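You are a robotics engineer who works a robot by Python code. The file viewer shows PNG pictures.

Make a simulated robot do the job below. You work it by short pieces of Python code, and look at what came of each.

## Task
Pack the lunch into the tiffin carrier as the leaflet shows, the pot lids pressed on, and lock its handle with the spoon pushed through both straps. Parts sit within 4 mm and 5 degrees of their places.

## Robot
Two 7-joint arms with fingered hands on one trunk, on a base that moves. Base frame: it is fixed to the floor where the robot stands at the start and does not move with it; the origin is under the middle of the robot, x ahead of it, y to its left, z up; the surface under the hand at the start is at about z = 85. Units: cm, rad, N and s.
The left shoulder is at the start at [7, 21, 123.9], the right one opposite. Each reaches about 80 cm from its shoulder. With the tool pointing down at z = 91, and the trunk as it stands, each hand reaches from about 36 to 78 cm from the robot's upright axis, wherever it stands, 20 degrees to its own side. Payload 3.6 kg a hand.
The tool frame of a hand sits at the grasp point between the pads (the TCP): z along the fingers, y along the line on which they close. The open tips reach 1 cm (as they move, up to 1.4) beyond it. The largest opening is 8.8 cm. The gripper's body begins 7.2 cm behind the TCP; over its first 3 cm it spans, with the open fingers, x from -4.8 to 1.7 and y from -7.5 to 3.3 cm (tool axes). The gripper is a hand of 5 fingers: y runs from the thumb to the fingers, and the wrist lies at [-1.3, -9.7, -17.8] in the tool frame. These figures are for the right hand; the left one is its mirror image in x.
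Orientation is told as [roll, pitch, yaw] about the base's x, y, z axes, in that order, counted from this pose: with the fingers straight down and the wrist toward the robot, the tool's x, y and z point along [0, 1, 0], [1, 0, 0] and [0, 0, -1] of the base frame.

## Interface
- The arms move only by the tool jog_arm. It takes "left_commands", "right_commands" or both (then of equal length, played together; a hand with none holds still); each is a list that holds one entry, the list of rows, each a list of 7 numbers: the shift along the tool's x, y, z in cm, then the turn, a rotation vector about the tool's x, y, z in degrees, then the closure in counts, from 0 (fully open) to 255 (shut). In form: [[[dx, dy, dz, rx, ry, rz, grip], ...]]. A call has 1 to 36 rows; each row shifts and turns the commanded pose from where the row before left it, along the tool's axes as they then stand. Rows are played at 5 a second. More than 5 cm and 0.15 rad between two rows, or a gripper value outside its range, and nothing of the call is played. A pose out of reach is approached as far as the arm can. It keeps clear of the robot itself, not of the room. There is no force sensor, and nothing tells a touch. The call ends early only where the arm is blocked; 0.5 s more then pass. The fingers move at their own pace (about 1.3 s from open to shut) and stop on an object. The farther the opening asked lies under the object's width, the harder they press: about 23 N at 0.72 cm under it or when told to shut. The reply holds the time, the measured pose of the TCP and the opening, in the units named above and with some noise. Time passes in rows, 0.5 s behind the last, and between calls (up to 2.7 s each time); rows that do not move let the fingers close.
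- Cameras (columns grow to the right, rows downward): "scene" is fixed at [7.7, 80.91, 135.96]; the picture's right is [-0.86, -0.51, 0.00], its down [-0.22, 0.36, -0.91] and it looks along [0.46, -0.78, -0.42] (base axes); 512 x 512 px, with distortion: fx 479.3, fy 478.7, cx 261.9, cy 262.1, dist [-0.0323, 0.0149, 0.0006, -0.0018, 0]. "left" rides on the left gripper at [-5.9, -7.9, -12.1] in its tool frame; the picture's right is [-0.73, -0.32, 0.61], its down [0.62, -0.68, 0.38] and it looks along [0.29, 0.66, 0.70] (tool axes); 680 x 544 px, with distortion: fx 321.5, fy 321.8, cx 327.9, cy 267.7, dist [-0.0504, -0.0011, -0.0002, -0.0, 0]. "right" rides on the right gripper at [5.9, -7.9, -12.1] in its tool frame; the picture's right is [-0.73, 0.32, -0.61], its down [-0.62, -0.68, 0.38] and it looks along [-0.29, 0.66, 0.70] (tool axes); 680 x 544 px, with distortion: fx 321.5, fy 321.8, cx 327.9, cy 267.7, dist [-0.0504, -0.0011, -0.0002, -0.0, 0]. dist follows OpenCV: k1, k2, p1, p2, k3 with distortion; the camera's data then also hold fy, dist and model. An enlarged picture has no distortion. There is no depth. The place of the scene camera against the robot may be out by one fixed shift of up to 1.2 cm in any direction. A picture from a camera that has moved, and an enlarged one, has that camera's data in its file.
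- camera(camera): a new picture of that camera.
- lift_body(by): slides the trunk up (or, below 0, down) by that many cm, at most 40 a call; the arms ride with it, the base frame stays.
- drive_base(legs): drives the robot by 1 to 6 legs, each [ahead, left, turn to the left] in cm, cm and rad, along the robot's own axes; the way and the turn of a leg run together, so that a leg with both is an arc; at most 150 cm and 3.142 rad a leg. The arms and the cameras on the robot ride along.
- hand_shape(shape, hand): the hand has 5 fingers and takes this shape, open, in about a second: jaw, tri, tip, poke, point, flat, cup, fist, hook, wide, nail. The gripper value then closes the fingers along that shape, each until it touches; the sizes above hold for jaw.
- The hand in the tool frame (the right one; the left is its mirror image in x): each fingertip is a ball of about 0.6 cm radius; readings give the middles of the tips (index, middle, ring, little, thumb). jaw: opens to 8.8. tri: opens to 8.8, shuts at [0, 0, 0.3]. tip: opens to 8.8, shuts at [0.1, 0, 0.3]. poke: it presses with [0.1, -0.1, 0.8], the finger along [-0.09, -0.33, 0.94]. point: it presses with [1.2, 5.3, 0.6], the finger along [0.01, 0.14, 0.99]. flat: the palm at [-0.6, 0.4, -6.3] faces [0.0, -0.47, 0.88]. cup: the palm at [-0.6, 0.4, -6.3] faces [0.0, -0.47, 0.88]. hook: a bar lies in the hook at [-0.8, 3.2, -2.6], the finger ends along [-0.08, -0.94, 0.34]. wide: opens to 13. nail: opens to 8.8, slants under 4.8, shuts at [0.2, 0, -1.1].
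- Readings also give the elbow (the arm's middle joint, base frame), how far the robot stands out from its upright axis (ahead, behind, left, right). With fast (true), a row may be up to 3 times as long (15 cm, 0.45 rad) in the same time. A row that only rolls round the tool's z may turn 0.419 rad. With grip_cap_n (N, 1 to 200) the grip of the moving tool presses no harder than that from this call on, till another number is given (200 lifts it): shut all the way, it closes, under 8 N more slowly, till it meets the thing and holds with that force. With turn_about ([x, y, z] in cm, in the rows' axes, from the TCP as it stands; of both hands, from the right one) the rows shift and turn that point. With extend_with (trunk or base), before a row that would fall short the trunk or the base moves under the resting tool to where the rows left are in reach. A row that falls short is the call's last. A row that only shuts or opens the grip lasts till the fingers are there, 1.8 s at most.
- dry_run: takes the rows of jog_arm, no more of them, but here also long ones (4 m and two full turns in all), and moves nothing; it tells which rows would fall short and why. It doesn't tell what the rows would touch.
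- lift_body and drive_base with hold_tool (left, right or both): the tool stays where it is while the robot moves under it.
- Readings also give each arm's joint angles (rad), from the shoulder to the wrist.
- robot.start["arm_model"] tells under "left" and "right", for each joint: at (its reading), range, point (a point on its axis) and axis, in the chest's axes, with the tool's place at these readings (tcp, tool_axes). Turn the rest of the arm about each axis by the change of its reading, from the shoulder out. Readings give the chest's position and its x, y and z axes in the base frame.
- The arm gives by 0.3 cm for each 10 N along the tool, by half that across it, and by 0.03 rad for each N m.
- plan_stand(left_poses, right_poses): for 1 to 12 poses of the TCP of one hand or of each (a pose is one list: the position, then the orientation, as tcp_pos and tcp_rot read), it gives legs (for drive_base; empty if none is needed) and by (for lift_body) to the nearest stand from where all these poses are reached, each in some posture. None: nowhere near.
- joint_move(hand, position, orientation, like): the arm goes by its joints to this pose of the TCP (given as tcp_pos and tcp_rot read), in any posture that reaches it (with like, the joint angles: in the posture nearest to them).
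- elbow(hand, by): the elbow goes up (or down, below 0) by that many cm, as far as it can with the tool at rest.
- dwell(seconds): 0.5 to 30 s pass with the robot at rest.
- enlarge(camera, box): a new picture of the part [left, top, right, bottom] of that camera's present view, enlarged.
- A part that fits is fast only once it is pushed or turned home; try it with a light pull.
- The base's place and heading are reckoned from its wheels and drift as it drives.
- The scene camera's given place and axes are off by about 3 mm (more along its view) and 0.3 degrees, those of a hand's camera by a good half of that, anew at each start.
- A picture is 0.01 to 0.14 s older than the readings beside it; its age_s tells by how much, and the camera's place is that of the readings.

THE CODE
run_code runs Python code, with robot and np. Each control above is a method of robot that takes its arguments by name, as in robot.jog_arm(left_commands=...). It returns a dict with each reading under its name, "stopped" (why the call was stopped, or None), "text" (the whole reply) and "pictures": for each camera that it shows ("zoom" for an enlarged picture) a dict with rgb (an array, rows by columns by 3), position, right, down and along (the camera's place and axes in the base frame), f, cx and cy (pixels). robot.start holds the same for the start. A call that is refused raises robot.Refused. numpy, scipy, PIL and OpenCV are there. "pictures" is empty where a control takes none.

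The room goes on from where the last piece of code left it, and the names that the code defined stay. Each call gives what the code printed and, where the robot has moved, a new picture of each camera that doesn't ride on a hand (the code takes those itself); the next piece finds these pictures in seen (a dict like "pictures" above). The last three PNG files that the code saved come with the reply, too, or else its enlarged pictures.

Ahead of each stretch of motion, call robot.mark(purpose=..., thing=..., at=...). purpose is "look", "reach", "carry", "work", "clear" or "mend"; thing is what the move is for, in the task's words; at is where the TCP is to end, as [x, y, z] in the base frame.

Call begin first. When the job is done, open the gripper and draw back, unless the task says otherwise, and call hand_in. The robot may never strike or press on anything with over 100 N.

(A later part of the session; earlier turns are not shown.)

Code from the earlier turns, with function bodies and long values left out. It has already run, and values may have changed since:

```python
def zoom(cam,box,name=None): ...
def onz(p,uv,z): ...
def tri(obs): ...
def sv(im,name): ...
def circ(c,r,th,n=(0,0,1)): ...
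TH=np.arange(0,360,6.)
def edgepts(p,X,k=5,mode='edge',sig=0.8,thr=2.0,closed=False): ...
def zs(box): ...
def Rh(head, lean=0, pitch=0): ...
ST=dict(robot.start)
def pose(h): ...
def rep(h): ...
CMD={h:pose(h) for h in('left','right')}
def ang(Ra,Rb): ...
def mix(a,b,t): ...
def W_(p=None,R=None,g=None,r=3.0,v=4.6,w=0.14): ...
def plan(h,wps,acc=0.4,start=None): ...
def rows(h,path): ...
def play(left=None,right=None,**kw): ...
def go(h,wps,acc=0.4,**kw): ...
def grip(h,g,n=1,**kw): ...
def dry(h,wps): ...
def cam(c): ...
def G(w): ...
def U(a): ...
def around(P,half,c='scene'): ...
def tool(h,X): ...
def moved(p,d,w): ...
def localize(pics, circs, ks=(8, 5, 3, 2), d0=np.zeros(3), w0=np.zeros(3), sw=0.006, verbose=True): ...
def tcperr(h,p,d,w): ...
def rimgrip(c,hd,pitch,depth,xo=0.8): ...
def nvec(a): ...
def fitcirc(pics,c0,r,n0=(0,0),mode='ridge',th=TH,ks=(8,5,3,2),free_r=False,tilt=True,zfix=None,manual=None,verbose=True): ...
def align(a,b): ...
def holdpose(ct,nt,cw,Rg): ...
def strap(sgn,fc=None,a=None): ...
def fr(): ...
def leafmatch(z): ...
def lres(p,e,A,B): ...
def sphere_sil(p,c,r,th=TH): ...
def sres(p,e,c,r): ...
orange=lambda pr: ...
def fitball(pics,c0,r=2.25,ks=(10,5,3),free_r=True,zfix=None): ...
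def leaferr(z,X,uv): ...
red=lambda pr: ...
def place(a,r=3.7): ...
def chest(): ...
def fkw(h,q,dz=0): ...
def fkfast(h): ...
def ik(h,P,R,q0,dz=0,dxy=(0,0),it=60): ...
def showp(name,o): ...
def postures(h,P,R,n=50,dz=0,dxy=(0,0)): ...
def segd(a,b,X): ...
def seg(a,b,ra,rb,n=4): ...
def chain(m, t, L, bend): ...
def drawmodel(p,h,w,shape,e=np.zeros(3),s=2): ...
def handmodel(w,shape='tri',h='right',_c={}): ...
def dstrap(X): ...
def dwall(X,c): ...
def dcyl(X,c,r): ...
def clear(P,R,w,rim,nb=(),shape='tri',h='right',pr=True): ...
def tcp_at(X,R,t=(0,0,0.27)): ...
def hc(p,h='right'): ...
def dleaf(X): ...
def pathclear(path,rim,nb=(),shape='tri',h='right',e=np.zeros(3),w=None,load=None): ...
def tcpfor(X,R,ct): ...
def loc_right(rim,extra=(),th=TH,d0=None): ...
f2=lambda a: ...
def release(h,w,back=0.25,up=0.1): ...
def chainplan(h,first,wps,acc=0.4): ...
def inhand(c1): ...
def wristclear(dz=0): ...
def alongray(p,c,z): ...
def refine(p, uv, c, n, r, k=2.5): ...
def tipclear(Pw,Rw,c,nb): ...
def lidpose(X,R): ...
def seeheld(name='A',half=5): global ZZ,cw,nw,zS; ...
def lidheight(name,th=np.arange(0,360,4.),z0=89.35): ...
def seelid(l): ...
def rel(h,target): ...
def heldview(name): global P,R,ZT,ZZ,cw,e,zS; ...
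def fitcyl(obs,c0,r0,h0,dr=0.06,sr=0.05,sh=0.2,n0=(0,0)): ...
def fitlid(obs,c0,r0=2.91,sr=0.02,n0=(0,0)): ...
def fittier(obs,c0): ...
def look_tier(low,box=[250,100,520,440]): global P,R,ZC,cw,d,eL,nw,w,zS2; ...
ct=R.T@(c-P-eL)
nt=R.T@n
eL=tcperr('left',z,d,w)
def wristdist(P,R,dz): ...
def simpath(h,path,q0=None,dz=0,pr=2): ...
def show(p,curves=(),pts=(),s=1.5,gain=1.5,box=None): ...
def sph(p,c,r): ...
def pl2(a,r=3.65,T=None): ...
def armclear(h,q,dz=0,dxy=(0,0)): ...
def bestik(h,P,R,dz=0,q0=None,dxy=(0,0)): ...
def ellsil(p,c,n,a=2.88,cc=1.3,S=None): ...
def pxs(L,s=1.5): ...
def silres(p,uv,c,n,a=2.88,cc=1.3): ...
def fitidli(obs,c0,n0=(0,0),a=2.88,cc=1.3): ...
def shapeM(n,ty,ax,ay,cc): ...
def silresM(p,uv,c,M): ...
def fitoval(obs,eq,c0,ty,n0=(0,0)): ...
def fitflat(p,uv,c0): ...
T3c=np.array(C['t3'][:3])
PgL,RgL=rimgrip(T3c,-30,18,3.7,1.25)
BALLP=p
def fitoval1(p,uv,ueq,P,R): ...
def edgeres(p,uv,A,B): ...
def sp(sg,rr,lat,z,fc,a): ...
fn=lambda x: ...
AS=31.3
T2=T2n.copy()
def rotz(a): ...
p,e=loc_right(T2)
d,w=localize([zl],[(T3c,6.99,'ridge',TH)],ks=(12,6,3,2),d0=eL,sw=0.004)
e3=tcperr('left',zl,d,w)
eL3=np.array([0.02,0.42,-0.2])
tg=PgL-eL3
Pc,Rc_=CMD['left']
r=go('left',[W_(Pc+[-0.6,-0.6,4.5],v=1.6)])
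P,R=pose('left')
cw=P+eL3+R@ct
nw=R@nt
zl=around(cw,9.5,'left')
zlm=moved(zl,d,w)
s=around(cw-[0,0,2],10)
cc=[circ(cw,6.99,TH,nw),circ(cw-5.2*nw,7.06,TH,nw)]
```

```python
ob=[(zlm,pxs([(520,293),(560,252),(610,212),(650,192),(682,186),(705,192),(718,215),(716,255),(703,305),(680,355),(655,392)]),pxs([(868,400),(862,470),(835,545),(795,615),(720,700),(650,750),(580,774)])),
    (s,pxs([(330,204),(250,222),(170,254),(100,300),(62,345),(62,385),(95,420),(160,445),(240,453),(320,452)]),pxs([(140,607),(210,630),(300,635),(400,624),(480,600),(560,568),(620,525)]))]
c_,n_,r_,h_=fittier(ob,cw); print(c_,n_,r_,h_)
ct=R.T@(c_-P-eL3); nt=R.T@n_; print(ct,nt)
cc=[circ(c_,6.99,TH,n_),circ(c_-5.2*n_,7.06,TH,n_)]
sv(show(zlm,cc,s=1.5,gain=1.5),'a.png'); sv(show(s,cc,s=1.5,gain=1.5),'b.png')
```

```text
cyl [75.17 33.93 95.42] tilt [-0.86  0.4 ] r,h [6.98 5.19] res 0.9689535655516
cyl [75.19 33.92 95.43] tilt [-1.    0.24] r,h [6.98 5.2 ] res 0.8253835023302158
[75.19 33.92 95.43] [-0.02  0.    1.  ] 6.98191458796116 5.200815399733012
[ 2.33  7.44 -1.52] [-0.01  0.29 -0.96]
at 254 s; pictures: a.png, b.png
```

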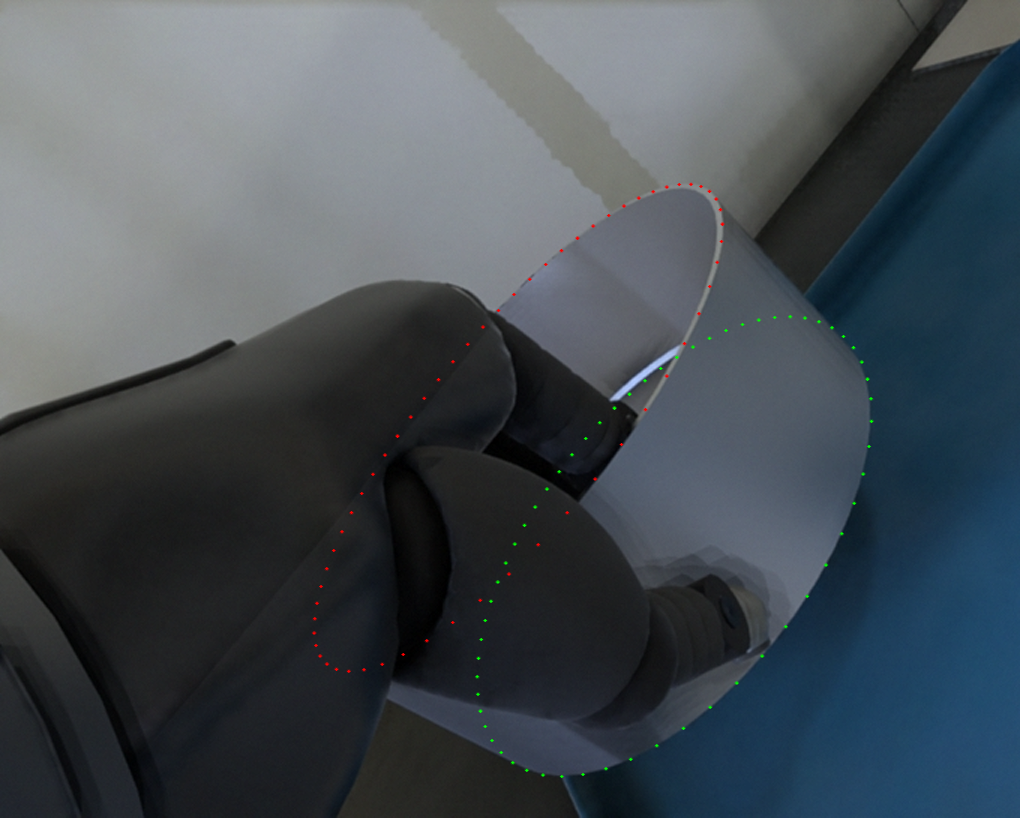

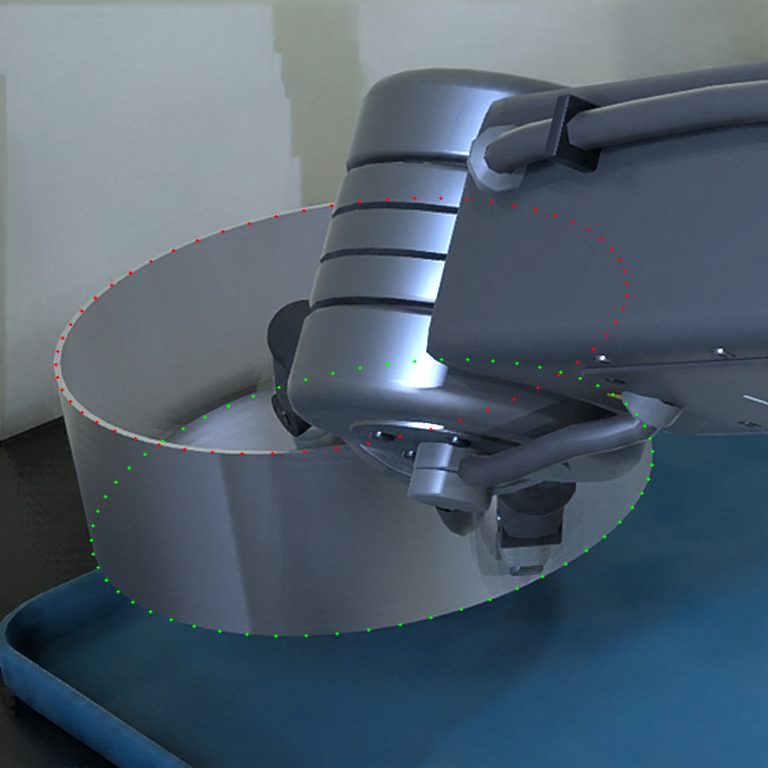

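```python
eL=np.array([-0.2,0.25,-0.12]); HD=AS-90
T2=np.array([53.53,-2.68,95.92]); T3=T2+[0,0,5.22]; FC=np.array([53.46,-2.6,85.44])
def hp(cw,hd):
    P_,R_=holdpose(ct,nt,cw,Rh(hd,0,18)); return P_-eL,R_
Fc=np.r_[FC[:2],T3[2]]
wps=[W_(*hp([63,24,101.5],-42),r=5),W_(*hp(Fc-13*U(HD)+[0,0,2.0],-58),r=4,v=4),W_(*hp(Fc-5*U(HD)+[0,0,2.0],-58),v=2.5)]
path=plan('left',wps,acc=0.3); print(len(path)); simpath('left',path,pr=3)
for P_,R_,g in path[-8:]:
    c_=P_+eL+R_@ct; print(c_,'strap %.2f'%dstrap(circ(c_-[0,0,1],7.06,np.arange(0,360,2))).min())
dr=dry('left',wps+[W_(*hp(T3,-58))])
```

```text
14
[67.59 34.32 92.46] err 0.00 q [ 1.05  1.11 -1.36  1.18  2.33 -0.51 -1.09] elbow [ 27.96  41.74 115.92]
[59.8  28.72 96.42] err 0.00 q [ 1.14  1.36 -1.46  1.67  2.16 -0.45 -0.87] elbow [ 22.22  44.85 119.72]
[50.61 21.02 98.69] err 0.00 q [ 1.17  1.53 -1.52  2.1   1.9  -0.41 -0.63] elbow [ 17.58  46.   121.84]
[42.75 13.05 99.57] err 0.00 q [ 1.15  1.56 -1.55  2.42  1.46 -0.38 -0.24] elbow [ 16.61  46.12 122.08]
[45.06  6.58 99.68] err 0.00 q [ 1.16  1.3  -1.52  2.41  1.06 -0.5   0.24] elbow [ 23.81  44.25 119.06]
[45.51  5.83 99.68] err 0.00 q [ 1.16  1.27 -1.51  2.39  1.03 -0.51  0.27] elbow [ 24.72  43.85 118.67]
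[ 56.63  17.85 102.15] strap 8.66
[ 53.51  14.89 102.46] strap 6.78
[ 50.38  11.94 102.77] strap 6.03
[ 48.18   9.   103.03] strap 5.81
[ 48.17   6.45 103.13] strap 4.67
[ 49.3    4.25 103.14] strap 2.96
[ 50.41   2.42 103.14] strap 1.63
[ 50.86   1.67 103.14] strap 1.19
16 x 1 every row is in reach
left fingertips at the last pose, as now bent (base frame): [[48.0, 0.4, 97.6], [49.2, 1.6, 97.4], [50.2, 2.4, 97.7], [51.5, 2.6, 99.0], [47.8, 1.5, 97.4]]
at 254 s; pictures: scene
```

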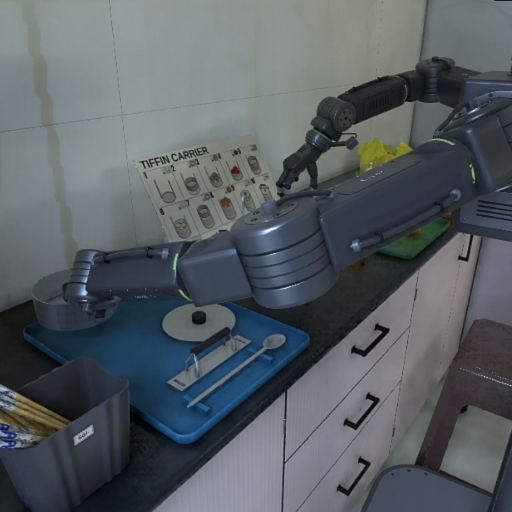

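```python
r=play(left=path); print(r.get('stopped')); rep('left'); P,R=pose('left')
cw=P+eL+R@ct; nw=R@nt; print(cw,np.degrees(nw[:2]))
cc=[strap(1),strap(-1),circ(cw,6.99,TH,nw),circ(cw-5.2*nw,7.06,TH,nw),circ(T2,6.99,TH)]
zl=zoom('left',[250,100,520,440]); zlm=moved(zl,eL,w*0)
zr=moved(hc(around(T3,11,'right')),np.array([-0.03,-0.05,-0.04]),np.radians([0.05,0.11,0]))
s=around(T3,12)
sv(show(zlm,cc,s=1.5,gain=1.5),'a.png'); sv(show(zr,cc,s=1.5,gain=1.5),'b.png'); sv(show(s,cc,s=1.5,gain=1.5),'c.png')
```

```text
left 14 rows; meas [45.53  5.82 99.67] err [ 0.02 -0.01 -0.01] rot err [ 0.04  0.13 -0.15] w 0.0 t 257.8
None
left pos [45.53  5.82 99.67] rpy [ -0.74 -16.67 -57.93] w 0.0 q [ 1.19  1.28 -1.54  2.4   1.04 -0.5   0.26] elb [ 24.59  43.51 118.99] t 257.8
[ 50.87   1.64 103.11] [ 0.13 -0.04]
at 258 s; pictures: scene, a.png, b.png, c.png
```

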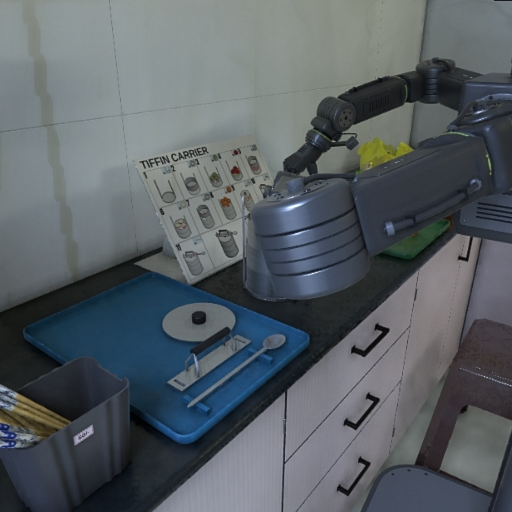

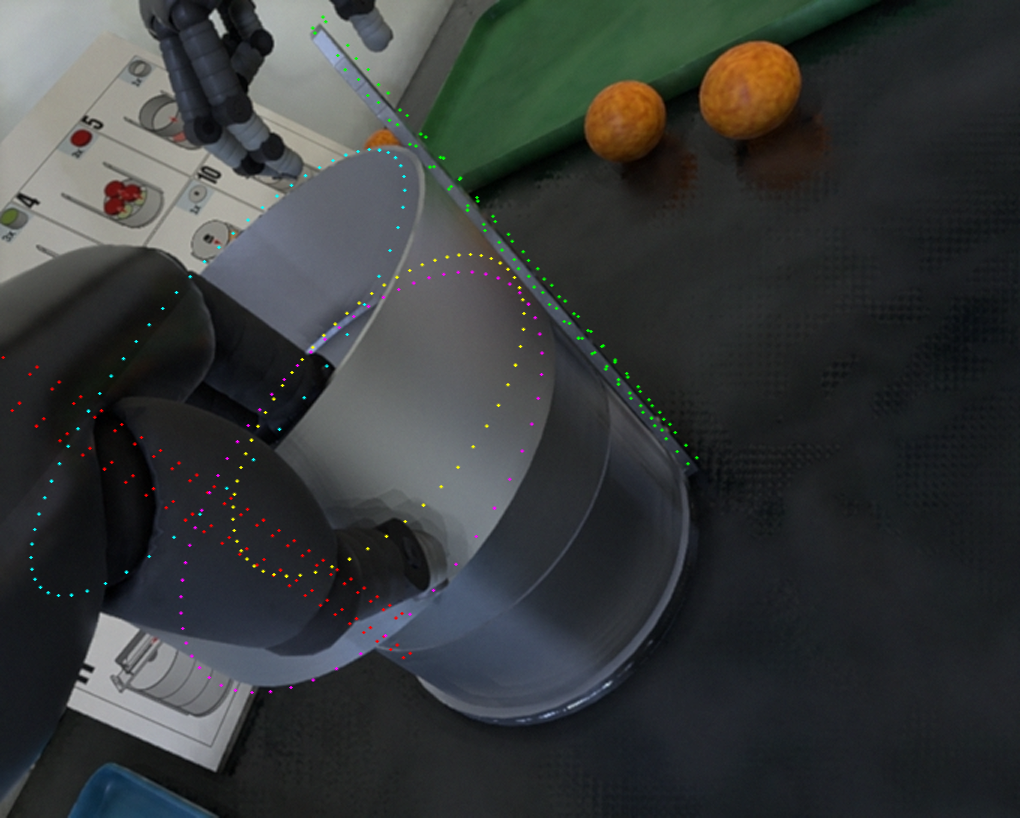

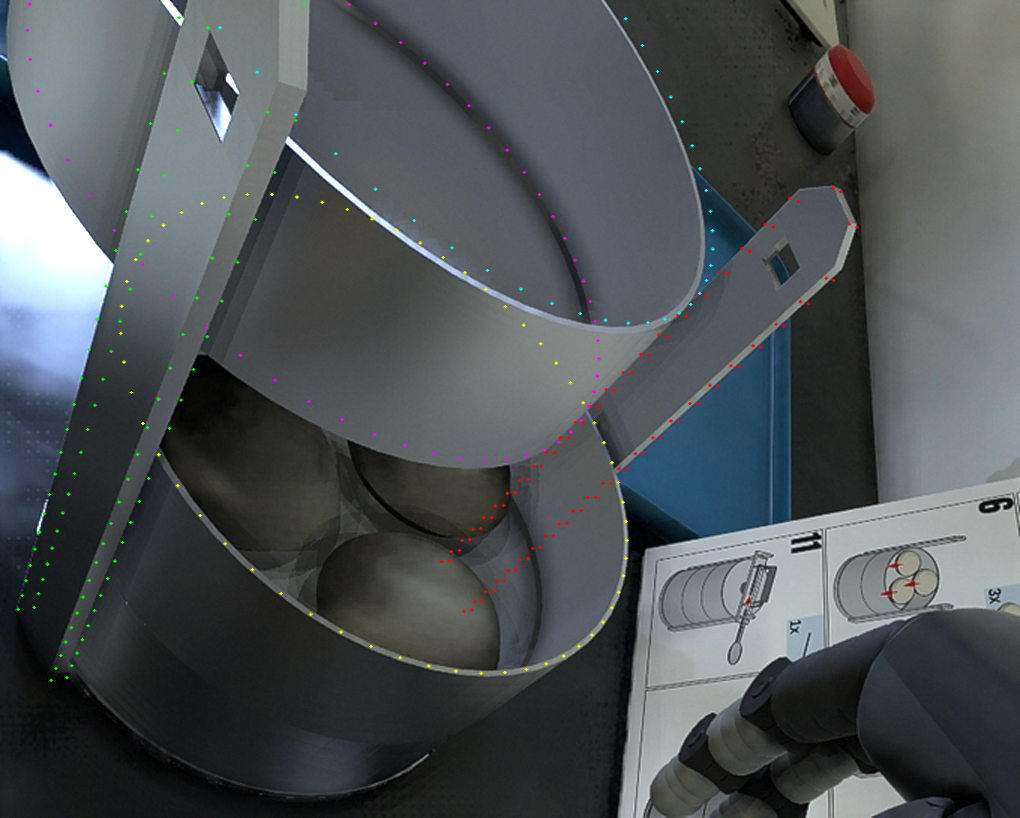

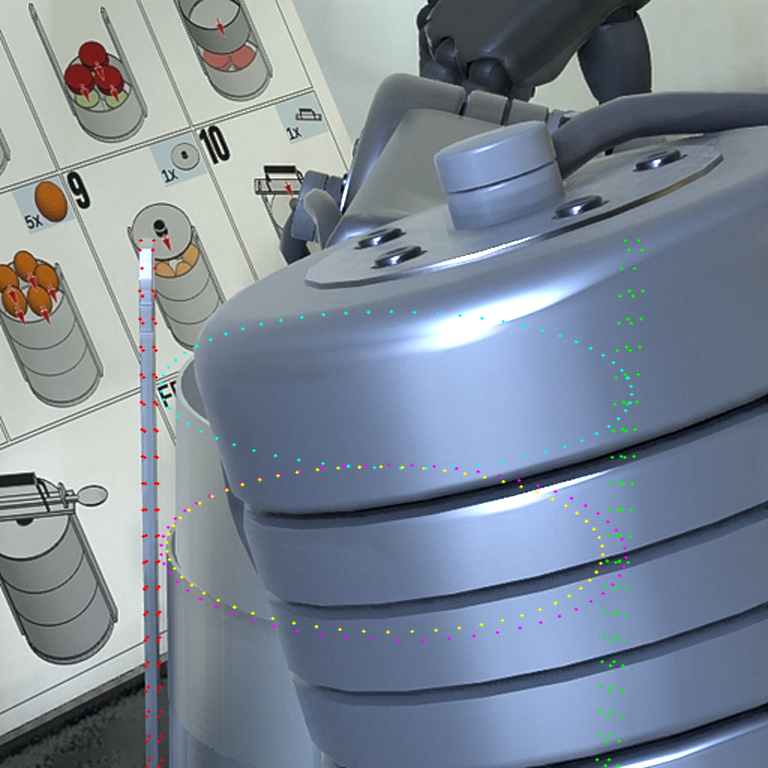

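```python
ob=[(zr,pxs([(292,143),(340,185),(400,232),(460,273),(530,308),(600,328),(650,325),(690,298),(704,250),(696,190),(670,115),(640,55),(610,6)]),pxs([(215,360),(270,402),(340,440),(420,463),(490,467),(540,450),(10,70),(25,140),(55,200),(105,255)])),
    (s,pxs([(182,385),(190,363),(194,410)]),None)]
c_,n_,r_,h_=fittier(ob,cw); print(c_,n_,r_,h_)
print('offset along strap line from frame centre',(c_-FC)@U(AS),' along entry',(c_-FC)@U(HD))
cc=[strap(1),strap(-1),circ(c_,6.99,TH,n_),circ(c_-5.2*n_,7.06,TH,n_),circ(T2,6.99,TH)]
sv(show(zlm,cc,s=1.5,gain=1.5),'a.png'); sv(show(zr,cc,s=1.5,gain=1.5),'b.png'); sv(show(s,cc,s=1.5,gain=1.5),'c.png')
```

```text
cyl [ 50.51   1.16 103.1 ] tilt [-0.32 -0.23] r,h [6.99 5.22] res 0.9318824221494117
cyl [ 50.52   1.2  103.05] tilt [-0.5  -0.17] r,h [6.99 5.22] res 0.762817712130209
[ 50.52   1.2  103.05] [-0.01 -0.    1.  ] 6.989074518485391 5.215750450195157
offset along strap line from frame centre -0.5379001124216904  along entry -4.7797552105264485
at 258 s; pictures: a.png, b.png, c.png
```

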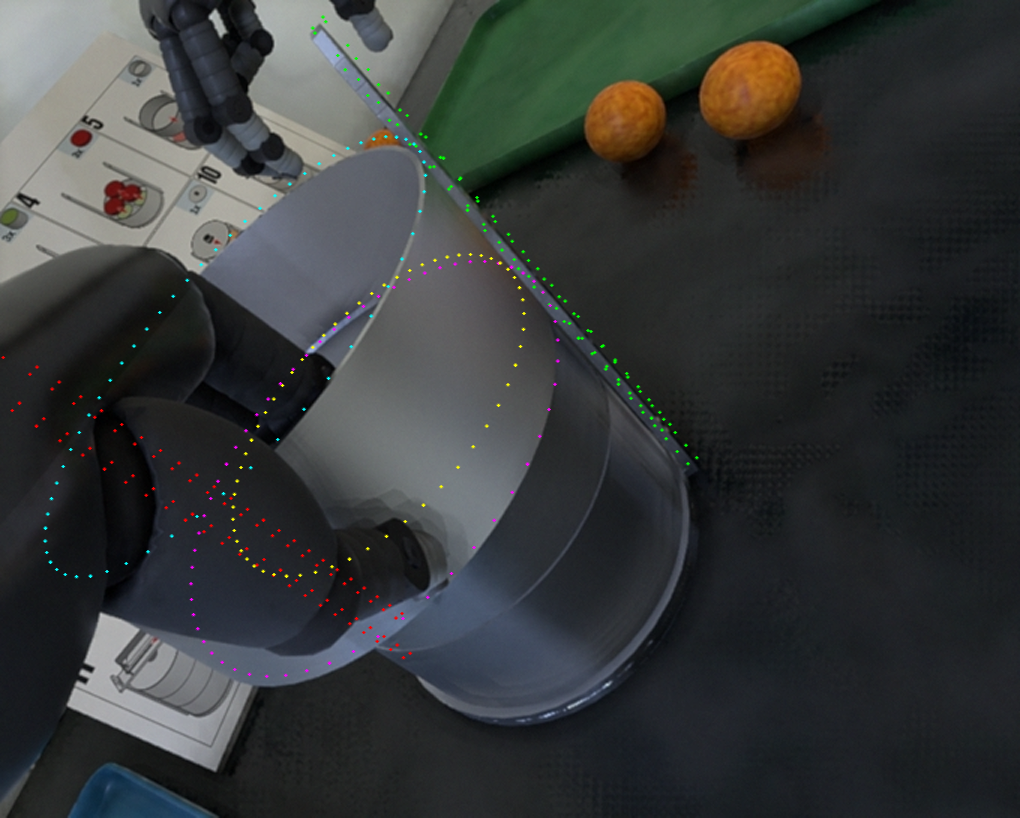

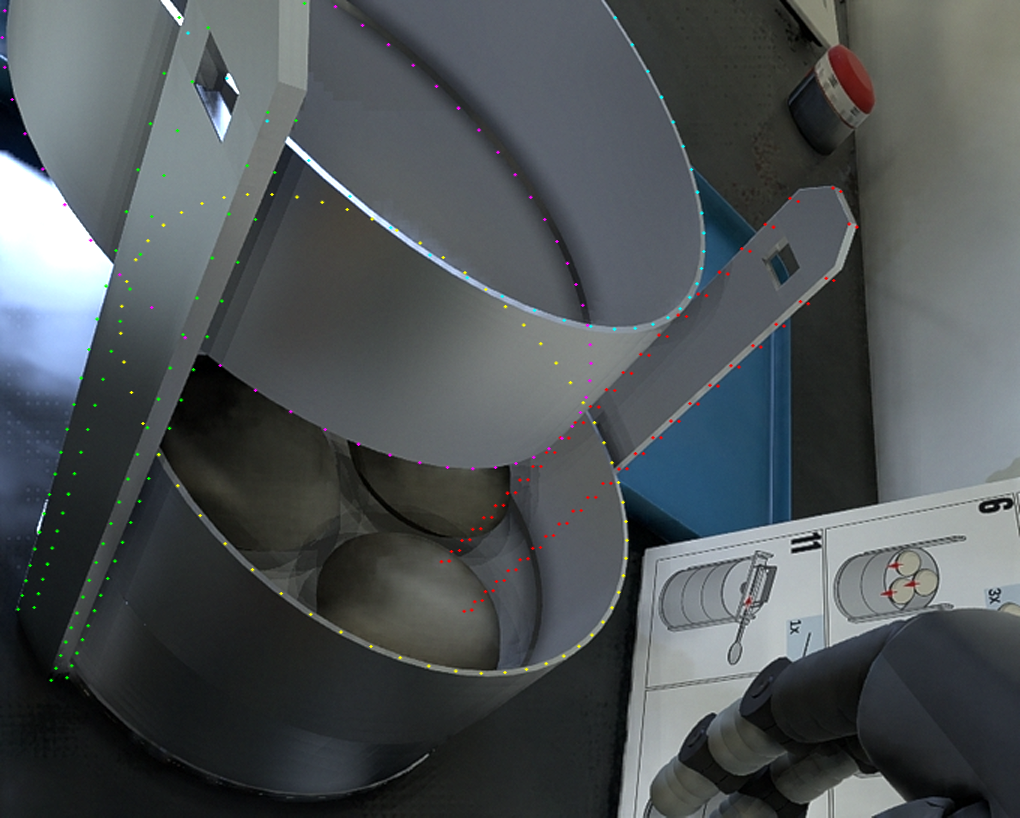

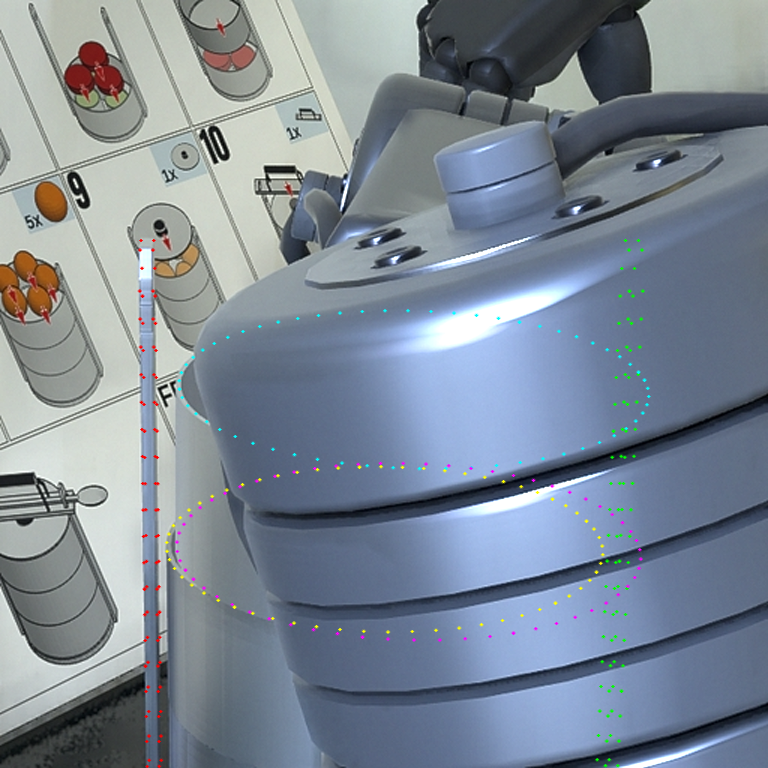

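```python
ct=R.T@(c_-P-eL); nt=R.T@n_; print(ct,nt)
Fc=np.r_[FC[:2],T3[2]]
wps=[W_(*hp(Fc-3.8*U(HD)+[0,0,1.8],-58),r=0.5,v=1.2),W_(*hp(T3+[0,0,1.0],-58),v=1.4)]
path=plan('left',wps,acc=0.3)
for P_,R_,g in path:
    c2=P_+eL+R_@ct; print(c2,'strap %.2f'%dstrap(circ(c2-[0,0,1],7.06,np.arange(0,360,2))).min())
r=play(left=path); print(r.get('stopped')); P,R=pose('left')
cw=P+eL+R@ct; nw=R@nt; print(cw,np.degrees(nw[:2]))
cc=[strap(1),strap(-1),circ(cw,6.99,TH,nw),circ(cw-5.2*nw,7.06,TH,nw),circ(T2,6.99,TH)]
zl=zoom('left',[250,100,520,440]); zlm=moved(zl,eL,w*0)
zr=moved(hc(around(T3,11,'right')),np.array([-0.03,-0.05,-0.04]),np.radians([0.05,0.11,0]))
sv(show(zlm,cc,s=1.5,gain=1.5),'a.png'); sv(show(zr,cc,s=1.5,gain=1.5),'b.png')
```

```text
[ 1.79  7.59 -1.41] [-0.02  0.28 -0.96]
[ 51.15   0.85 102.99] strap 0.66
[ 51.89  -0.02 102.78] strap 0.48
[ 52.53  -1.05 102.53] strap 0.26
[ 53.16  -2.08 102.28] strap 0.23
[ 53.53  -2.68 102.14] strap 0.22
left 5 rows; meas [48.45  1.77 98.73] err [-0.05 -0.14 -0.06] rot err [ 0.06  0.21 -0.12] w 0.0 t 259.1
None
[ 53.48  -2.84 102.06] [ 0.21 -0.06]
at 259 s; pictures: scene, a.png, b.png
```

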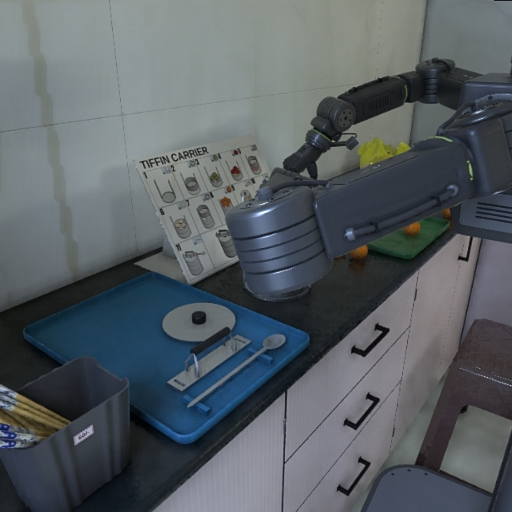

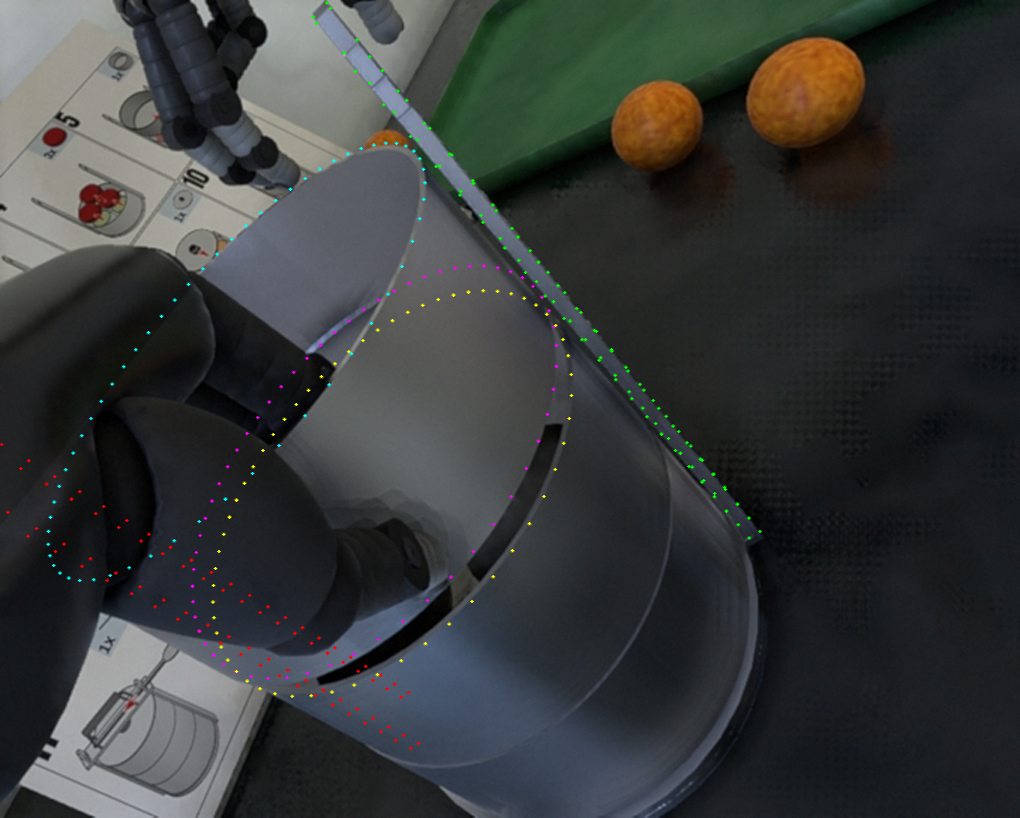

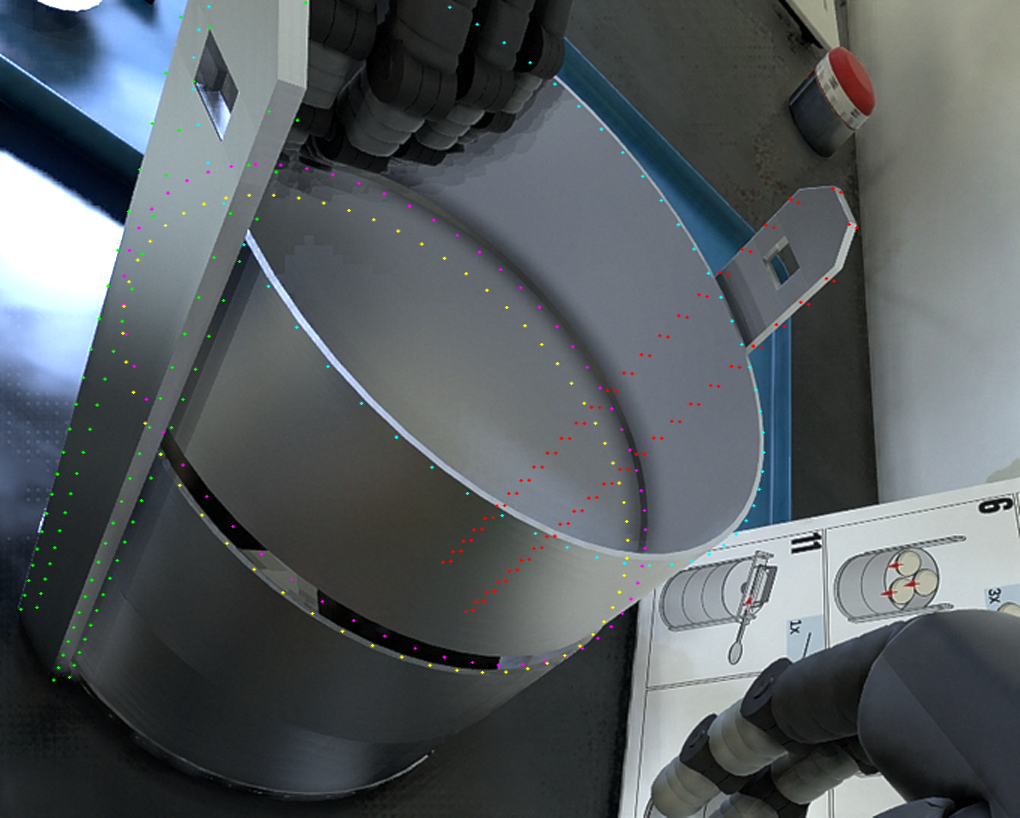

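```python
ob=[(zr,pxs([(250,238),(280,295),(330,362),(400,430),(470,487),(550,533),(620,554),(680,556),(735,530),(758,480),(760,410),(745,345),(705,258),(650,180),(600,122),(560,82)]),pxs([(175,447),(215,500),(265,548),(320,588),(400,632),(470,654),(520,656)]))]
c_,n_,r_,h_=fittier(ob,cw); print(c_,n_,r_,h_, 'bottom centre',c_-5.2*n_)
ee=edgepts(zr,circ(T2,6.99,np.arange(215,320,3)),4,'ridge'); X=onz(zr,ee,95.92); print(len(X),np.round(np.linalg.norm(X[:,:2]-T2[:2],axis=1),2))
cc=[circ(c_,6.99,TH,n_),circ(c_-5.2*n_,7.06,TH,n_),circ(T2,6.99,TH)]
sv(show(zr,cc,s=1.5,gain=1.5),'b.png')
```

```text
cyl [ 53.47  -2.65 102.08] tilt [ 0.29 -0.27] r,h [6.99 5.2 ] res 0.6933164753818197
cyl [ 53.46  -2.63 102.08] tilt [ 0.55 -0.28] r,h [6.99 5.2 ] res 0.5301508419978687
[ 53.46  -2.63 102.08] [ 0.01 -0.    1.  ] 6.989962216921239 5.200806707903343 bottom centre [53.41 -2.61 96.88]
34 [6.95 6.94 6.94 6.94 7.02 6.96 6.94 6.97 7.02 7.02 7.03 7.02 7.02 6.95 6.96 6.95 6.95 6.95 6.96 6.95 6.96 6.96 6.95 6.95 6.96 6.95 6.86 6.87 6.87 6.86 7.11
 7.06 7.03 7.01]
at 259 s; pictures: b.png
```

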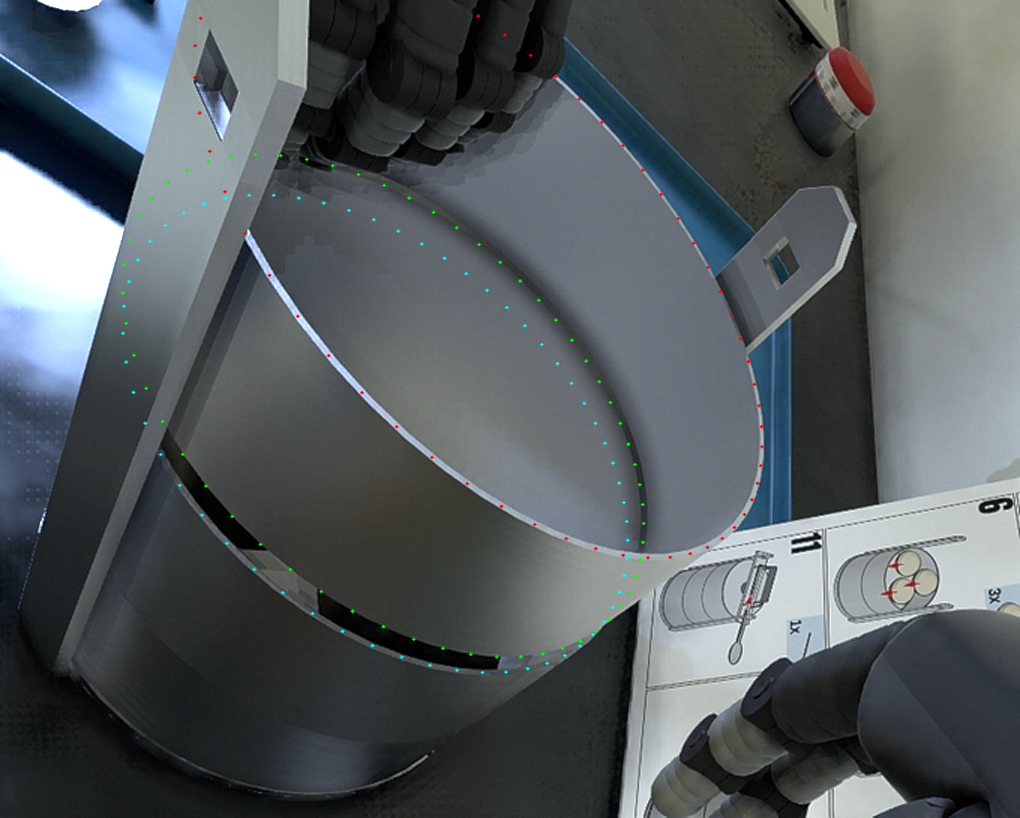

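```python
Pc,Rc_=CMD['left']
r=go('left',[W_(Pc+[0.07,-0.02,-1.08],v=0.45)]); print(r.get('stopped'))
zr=moved(hc(around(T3,11,'right')),np.array([-0.03,-0.05,-0.04]),np.radians([0.05,0.11,0]))
zl=zoom('left',[250,100,520,440]); zlm=moved(zl,eL,w*0)
cc=[circ(T3,6.99,TH),circ(T2,6.99,TH)]
sv(show(zlm,[],s=1.5,gain=1.5),'a.png'); sv(show(zr,cc,s=1.5,gain=1.5),'b.png')
```

```text
left 3 rows; meas [48.46  1.9  97.73] err [-0.11  0.01  0.02] rot err [-0.13 -0.04 -0.15] w 0.0 t 260.0
None
at 260 s; pictures: scene, a.png, b.png
```

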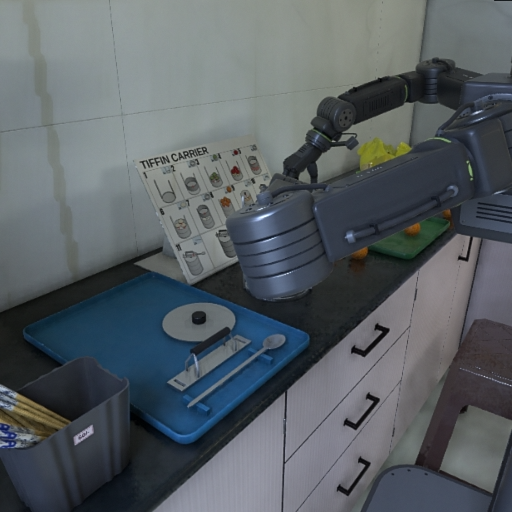

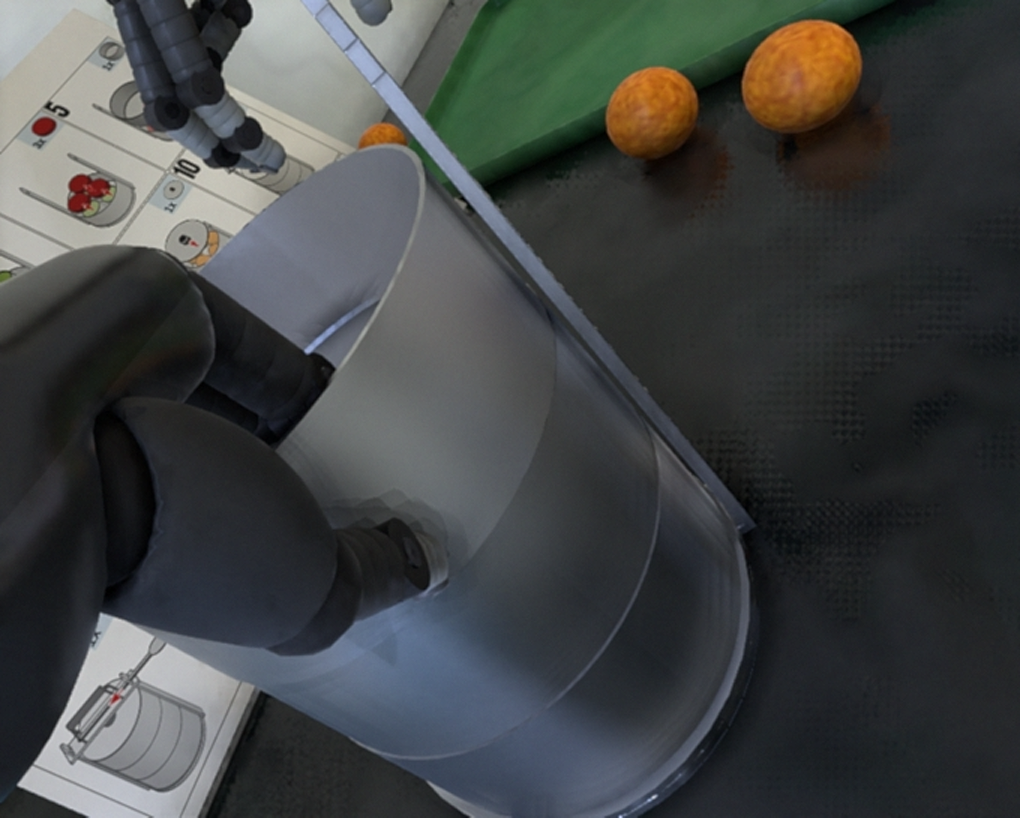

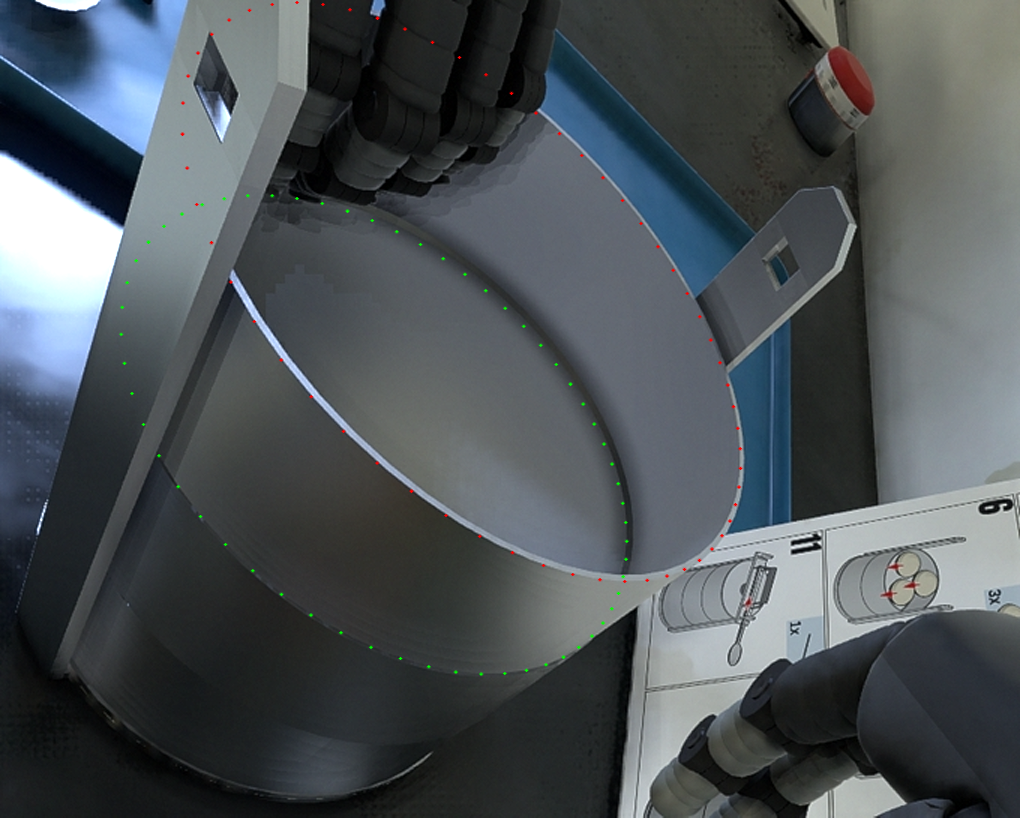

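```python
T3=np.array([53.54,-2.64,101.14]); RB=2.28; ZB=96.2+RB
def ballpos(k,r=4.3): return np.r_[(T3+r*U(AS+270+72*k))[:2],ZB]
def clearb(P,R,w,nbs,h='right',shape='tri'):
    o=clear(P,R,w,T3,(),shape,h); m=(9,'')
    for n,A in handmodel(w,shape,h).items():
        X=P+A[:,:3]@R.T
        for c in nbs:
            v=(np.linalg.norm(X-c,axis=1)-RB-A[:,3]).min()
            if v<m[0]: m=(round(float(v),2),n)
    o['nb']=m; return o
for k in range(5):
    th=(AS+270+72*k)%360; print('k',k,'theta',th)
    for base in (th+90,th-90):
        base=(base+180)%360-180
        if not -50<base<185 and not base<-170: continue
        if base<-170: base+=360
        for name,nbk in (('none',[]),('prev',[k-1]),('next',[k+1]),('both',[k-1,k+1])):
            best=[]
            for dh in (-20,-10,0,10,20):
              for ln in (-10,0,10,20,30):
                for pt in (-10,0,10):
                    Rr=Rh(base+dh,ln,pt); Pp=ballpos(k)-Rr@np.array([0,0,0.3]); o=clearb(Pp,Rr,5.0,[ballpos(j) for j in nbk])
                    best.append((round(min(o['strap'][0],o['wall'][0],o['nb'][0]+0.2,0.7)-0.003*abs(ln)-0.005*abs(pt),2),round(base+dh),ln,pt,o))
            best.sort(key=lambda t:-t[0]); b=best[0]; Rr=Rh(*b[1:4]); ii=bestik('right',ballpos(k),Rr,0)
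            print('  ',name,b,None if ii is None else round(float(ii[1]),2))
```

```text
k 0 theta 301.3
   none (0.42, 41, 30, -10, {'strap': (2.09, 'flange'), 'wall': (0.56, 'middle'), 'nb': (9, '')}) 0.29
   prev (0.37, 41, 20, -10, {'strap': (2.65, 'index'), 'wall': (0.48, 'middle'), 'nb': (0.43, 'thumb')}) 0.24
   next (-0.1, 21, 20, 10, {'strap': (0.25, 'flange'), 'wall': (0.1, 'middle'), 'nb': (-0.19, 'index')}) 0.15
   both (-0.2, 31, 0, 10, {'strap': (2.45, 'flange'), 'wall': (-0.15, 'thumb'), 'nb': (-0.31, 'index')}) 0.44
k 1 theta 13.300000000000011
   none (0.44, 103, 30, 10, {'strap': (1.05, 'little'), 'wall': (0.58, 'thumb'), 'nb': (9, '')}) 0.69
   prev (0.28, 123, 30, -10, {'strap': (1.05, 'little'), 'wall': (0.42, 'thumb'), 'nb': (0.64, 'thumb')}) 0.69
   next (-0.1, 93, 20, 10, {'strap': (0.49, 'little'), 'wall': (0.1, 'middle'), 'nb': (-0.19, 'index')}) 0.63
   both (-0.2, 103, 0, 10, {'strap': (-0.01, 'little'), 'wall': (-0.15, 'thumb'), 'nb': (-0.31, 'index')}) 0.46
k 2 theta 85.30000000000001
   none (0.42, 185, 30, -10, {'strap': (1.33, 'thumb'), 'wall': (0.56, 'middle'), 'nb': (9, '')}) 0.11
   prev (0.37, 185, 20, -10, {'strap': (1.17, 'thumb'), 'wall': (0.48, 'middle'), 'nb': (0.43, 'thumb')}) 0.04
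   next (-0.1, 165, 20, 10, {'strap': (0.31, 'palm'), 'wall': (0.1, 'middle'), 'nb': (-0.19, 'index')}) None
   both (-0.27, 175, 0, 0, {'strap': (0.27, 'thumb'), 'wall': (-0.19, 'ring'), 'nb': (-0.47, 'index')}) None
   none (0.31, -15, -10, -10, {'strap': (0.75, 'index'), 'wall': (0.39, 'index'), 'nb': (9, '')}) 0.35
   prev (-0.12, 5, -10, 10, {'strap': (1.11, 'index'), 'wall': (-0.04, 'index'), 'nb': (0.04, 'middle')}) 0.19
   next (0.31, -15, -10, -10, {'strap': (0.75, 'index'), 'wall': (0.39, 'index'), 'nb': (0.68, 'thumb')}) 0.35
   both (-0.28, -5, 0, 0, {'strap': (0.6, 'index'), 'wall': (-0.08, 'index'), 'nb': (-0.48, 'middle')}) 0.23
k 3 theta 157.29999999999995
   none (0.31, 57, -10, -10, {'strap': (1.09, 'thumb'), 'wall': (0.39, 'index'), 'nb': (9, '')}) 0.63
   prev (-0.12, 77, -10, 10, {'strap': (0.66, 'thumb'), 'wall': (-0.04, 'index'), 'nb': (0.04, 'middle')}) 0.64
   next (0.31, 57, -10, -10, {'strap': (1.09, 'thumb'), 'wall': (0.39, 'index'), 'nb': (0.68, 'thumb')}) 0.63
   both (-0.28, 67, 0, 0, {'strap': (0.23, 'thumb'), 'wall': (-0.08, 'index'), 'nb': (-0.48, 'middle')}) 0.53
k 4 theta 229.29999999999995
   none (0.44, -41, 30, 10, {'strap': (1.05, 'little'), 'wall': (0.58, 'thumb'), 'nb': (9, '')}) None
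   prev (0.37, -31, 20, -10, {'strap': (1.39, 'thumb'), 'wall': (0.48, 'middle'), 'nb': (0.43, 'thumb')}) 0.02
   next (-0.1, -51, 20, 10, {'strap': (0.39, 'little'), 'wall': (0.1, 'middle'), 'nb': (-0.19, 'index')}) None
   both (-0.27, -41, 0, 0, {'strap': (-0.14, 'palm'), 'wall': (-0.19, 'ring'), 'nb': (-0.47, 'index')}) 0.01
   none (0.31, 129, -10, -10, {'strap': (1.5, 'index'), 'wall': (0.39, 'index'), 'nb': (9, '')}) 0.22
   prev (-0.12, 149, -10, 10, {'strap': (0.65, 'index'), 'wall': (-0.04, 'index'), 'nb': (0.04, 'middle')}) None
   next (0.31, 129, -10, -10, {'strap': (1.5, 'index'), 'wall': (0.39, 'index'), 'nb': (0.68, 'thumb')}) 0.22
   both (-0.28, 139, 0, 0, {'strap': (0.78, 'index'), 'wall': (-0.08, 'index'), 'nb': (-0.48, 'middle')}) 0.24
at 260 s; pictures: none, as the robot has not moved
```

```python
te=onz(BALLP,pxs([(268,272),(240,380),(205,560),(160,810)]),86.5); print(te)
print(onz(BALLP,pxs([(290,268),(380,308),(490,368),(545,420),(565,620),(580,810)]),86.5))
Bb=onz(BALLP,pxs([(99,661)]),87.05)[0]; Bd=onz(BALLP,pxs([(394,281)]),87.05)[0]; print(Bb,Bd)
print(onz(zlm,pxs([(652,112),(802,76)]),87.05))
print(tri([(BALLP,pxs([(99,661)])[0]),(zlm,pxs([(652,112)])[0])]))
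```

```text
[[ 73.66 -36.59  86.5 ]
 [ 65.22 -35.32  86.5 ]
 [ 54.76 -34.15  86.5 ]
 [ 44.07 -32.77  86.5 ]]
[[ 74.72 -38.15  86.5 ]
 [ 74.38 -46.03  86.5 ]
 [ 72.49 -59.52  86.5 ]
 [ 68.39 -68.1   86.5 ]
 [ 47.92 -66.03  86.5 ]
 [ 33.12 -64.09  86.5 ]]
[ 50.6  -29.88  87.05] [ 77.26 -47.2   87.05]
[[ 50.41 -29.41  87.05]
 [ 43.29 -25.97  87.05]]
(array([ 50.58, -29.93,  86.77]), array([0., 0.]))
at 260 s; pictures: none, as the robot has not moved
```

```python
Ba=np.array([43.3,-26.6,87.05])
robot.mark(purpose='clear',thing='third tier',at=[57,22,99])
Pc,Rc_=CMD['left']
r=play(left=[(Pc+[0,0,0.03],Rc_,G(2.0))])
Pc,Rc_=CMD['left']
RL=Rh(-50,0,5)
wl=[W_(Pc+[0,0,6.0],v=2.2,r=1.2),W_([47.5,11,104.3],Rh(-55,0,14),r=3),W_([57,22,99],RL,G(4.6))]
pl=plan('left',wl)
for P_,R_,g in pl[:9]: print(P_,clear(P_+eL,R_,2.0,T3,(),'jaw','left'))
Rp=Rh(65,0,3); Pg=tcp_at(Ba-[0,0,0.1],Rp)
wr=[W_([50,-22,99],Rh(63,3,0)),W_(Pg+[0,0,4.7],Rp,G(6.4),v=3)]
pr=plan('right',wr); pathclear(pr,T3); dr=dry('right',wr+[W_(Pg,Rp)]); dl=dry('left',wl); print(len(pl),len(pr))
```

```text
left 1 rows; meas [48.49  1.75 97.69] err [-0.08 -0.14 -0.05] rot err [-0.18 -0.07 -0.15] w 1.9 t 261.5
[48.57  1.89 98.87] {'strap': (5.18, 'index'), 'wall': (0.62, 'index'), 'nb': (9, '')}
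[ 48.57   1.89 101.02] {'strap': (5.18, 'index'), 'wall': (0.62, 'index'), 'nb': (9, '')}
[ 48.56   2.   103.16] {'strap': (5.31, 'index'), 'wall': (1.32, 'thumb'), 'nb': (9, '')}
[ 48.26   4.51 103.9 ] {'strap': (6.63, 'little'), 'wall': (2.22, 'middle'), 'nb': (9, '')}
[ 47.8    8.78 104.14] {'strap': (9, ''), 'wall': (4.73, 'index'), 'nb': (9, '')}
[ 49.15  12.9  103.38] {'strap': (9, ''), 'wall': (7.06, 'index'), 'nb': (9, '')}
[ 51.92  16.11 101.84] {'strap': (9, ''), 'wall': (9, ''), 'nb': (9, '')}
[ 54.58  19.2  100.35] {'strap': (9, ''), 'wall': (9, ''), 'nb': (9, '')}
[56.34 21.23 99.37] {'strap': (9, ''), 'wall': (9, ''), 'nb': (9, '')}
9 x 1 every row is in reach
right fingertips at the last pose, as now bent (base frame): [[44.0, -22.9, 87.1], [45.4, -23.5, 87.1], [44.7, -28.3, 91.9], [45.4, -28.8, 92.4], [41.5, -30.2, 86.8]]
10 x 1 every row is in reach
left fingertips at the last pose, as now bent (base frame): [[57.7, 20.4, 98.7], [58.7, 21.3, 98.8], [59.8, 22.2, 99.1], [60.8, 22.9, 100.1], [55.9, 23.2, 98.5]]
10 8
at 262 s; pictures: scene
```

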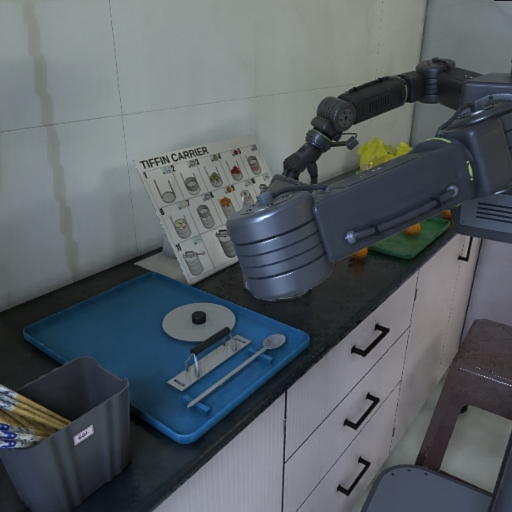

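```python
robot.mark(purpose='reach',thing='first orange ball',at=list(np.round(Pg,1)))
r=play(left=pl,right=pr); print(r.get('stopped')); rep('right'); rep('left')
p=hc(cam('right')); P,R=pose('right')
x=fitball([p],Ba,2.28,free_r=False,zfix=87.1)
s=around(T2+[0,0,1],13)
cc,rr,n=sphere_sil(p,x[:3],x[3])
sv(show(p,[circ(cc,rr,TH,n),circ(T3,7.0,TH)],s=1.5,gain=1.5),'a.png'); sv(show(s,fr()+[circ(T3,6.99,TH),circ(T2,7.06,TH)],s=1.5,gain=1.5),'b.png')
```

```text
left 10 rows; meas [56.94 22.08 98.85] err [-0.06  0.08 -0.15] rot err [ 0.02  0.09 -0.2 ] w 4.41 t 264.9
right 10 rows; meas [ 43.06 -26.82  91.83] err [-0.23 -0.21 -0.09] rot err [-0.31  0.21  0.09] w 6.36 t 264.9
None
right pos [ 43.06 -26.82  91.83] rpy [ 0.06 -2.64 65.09] w 6.36 q [ 1.54  1.38 -2.07  2.24  1.48 -0.49 -0.39] elb [ 22.08 -56.56 121.73] t 264.9
left pos [56.94 22.08 98.85] rpy [ -0.06  -4.93 -50.19] w 4.41 q [ 1.27  1.29 -1.46  1.83  1.77 -0.74 -0.49] elb [ 24.33  43.97 120.23] t 264.9
ball [ 43.39 -26.61  87.1    2.28] [53] med 0.23
at 265 s; pictures: scene, a.png, b.png
```

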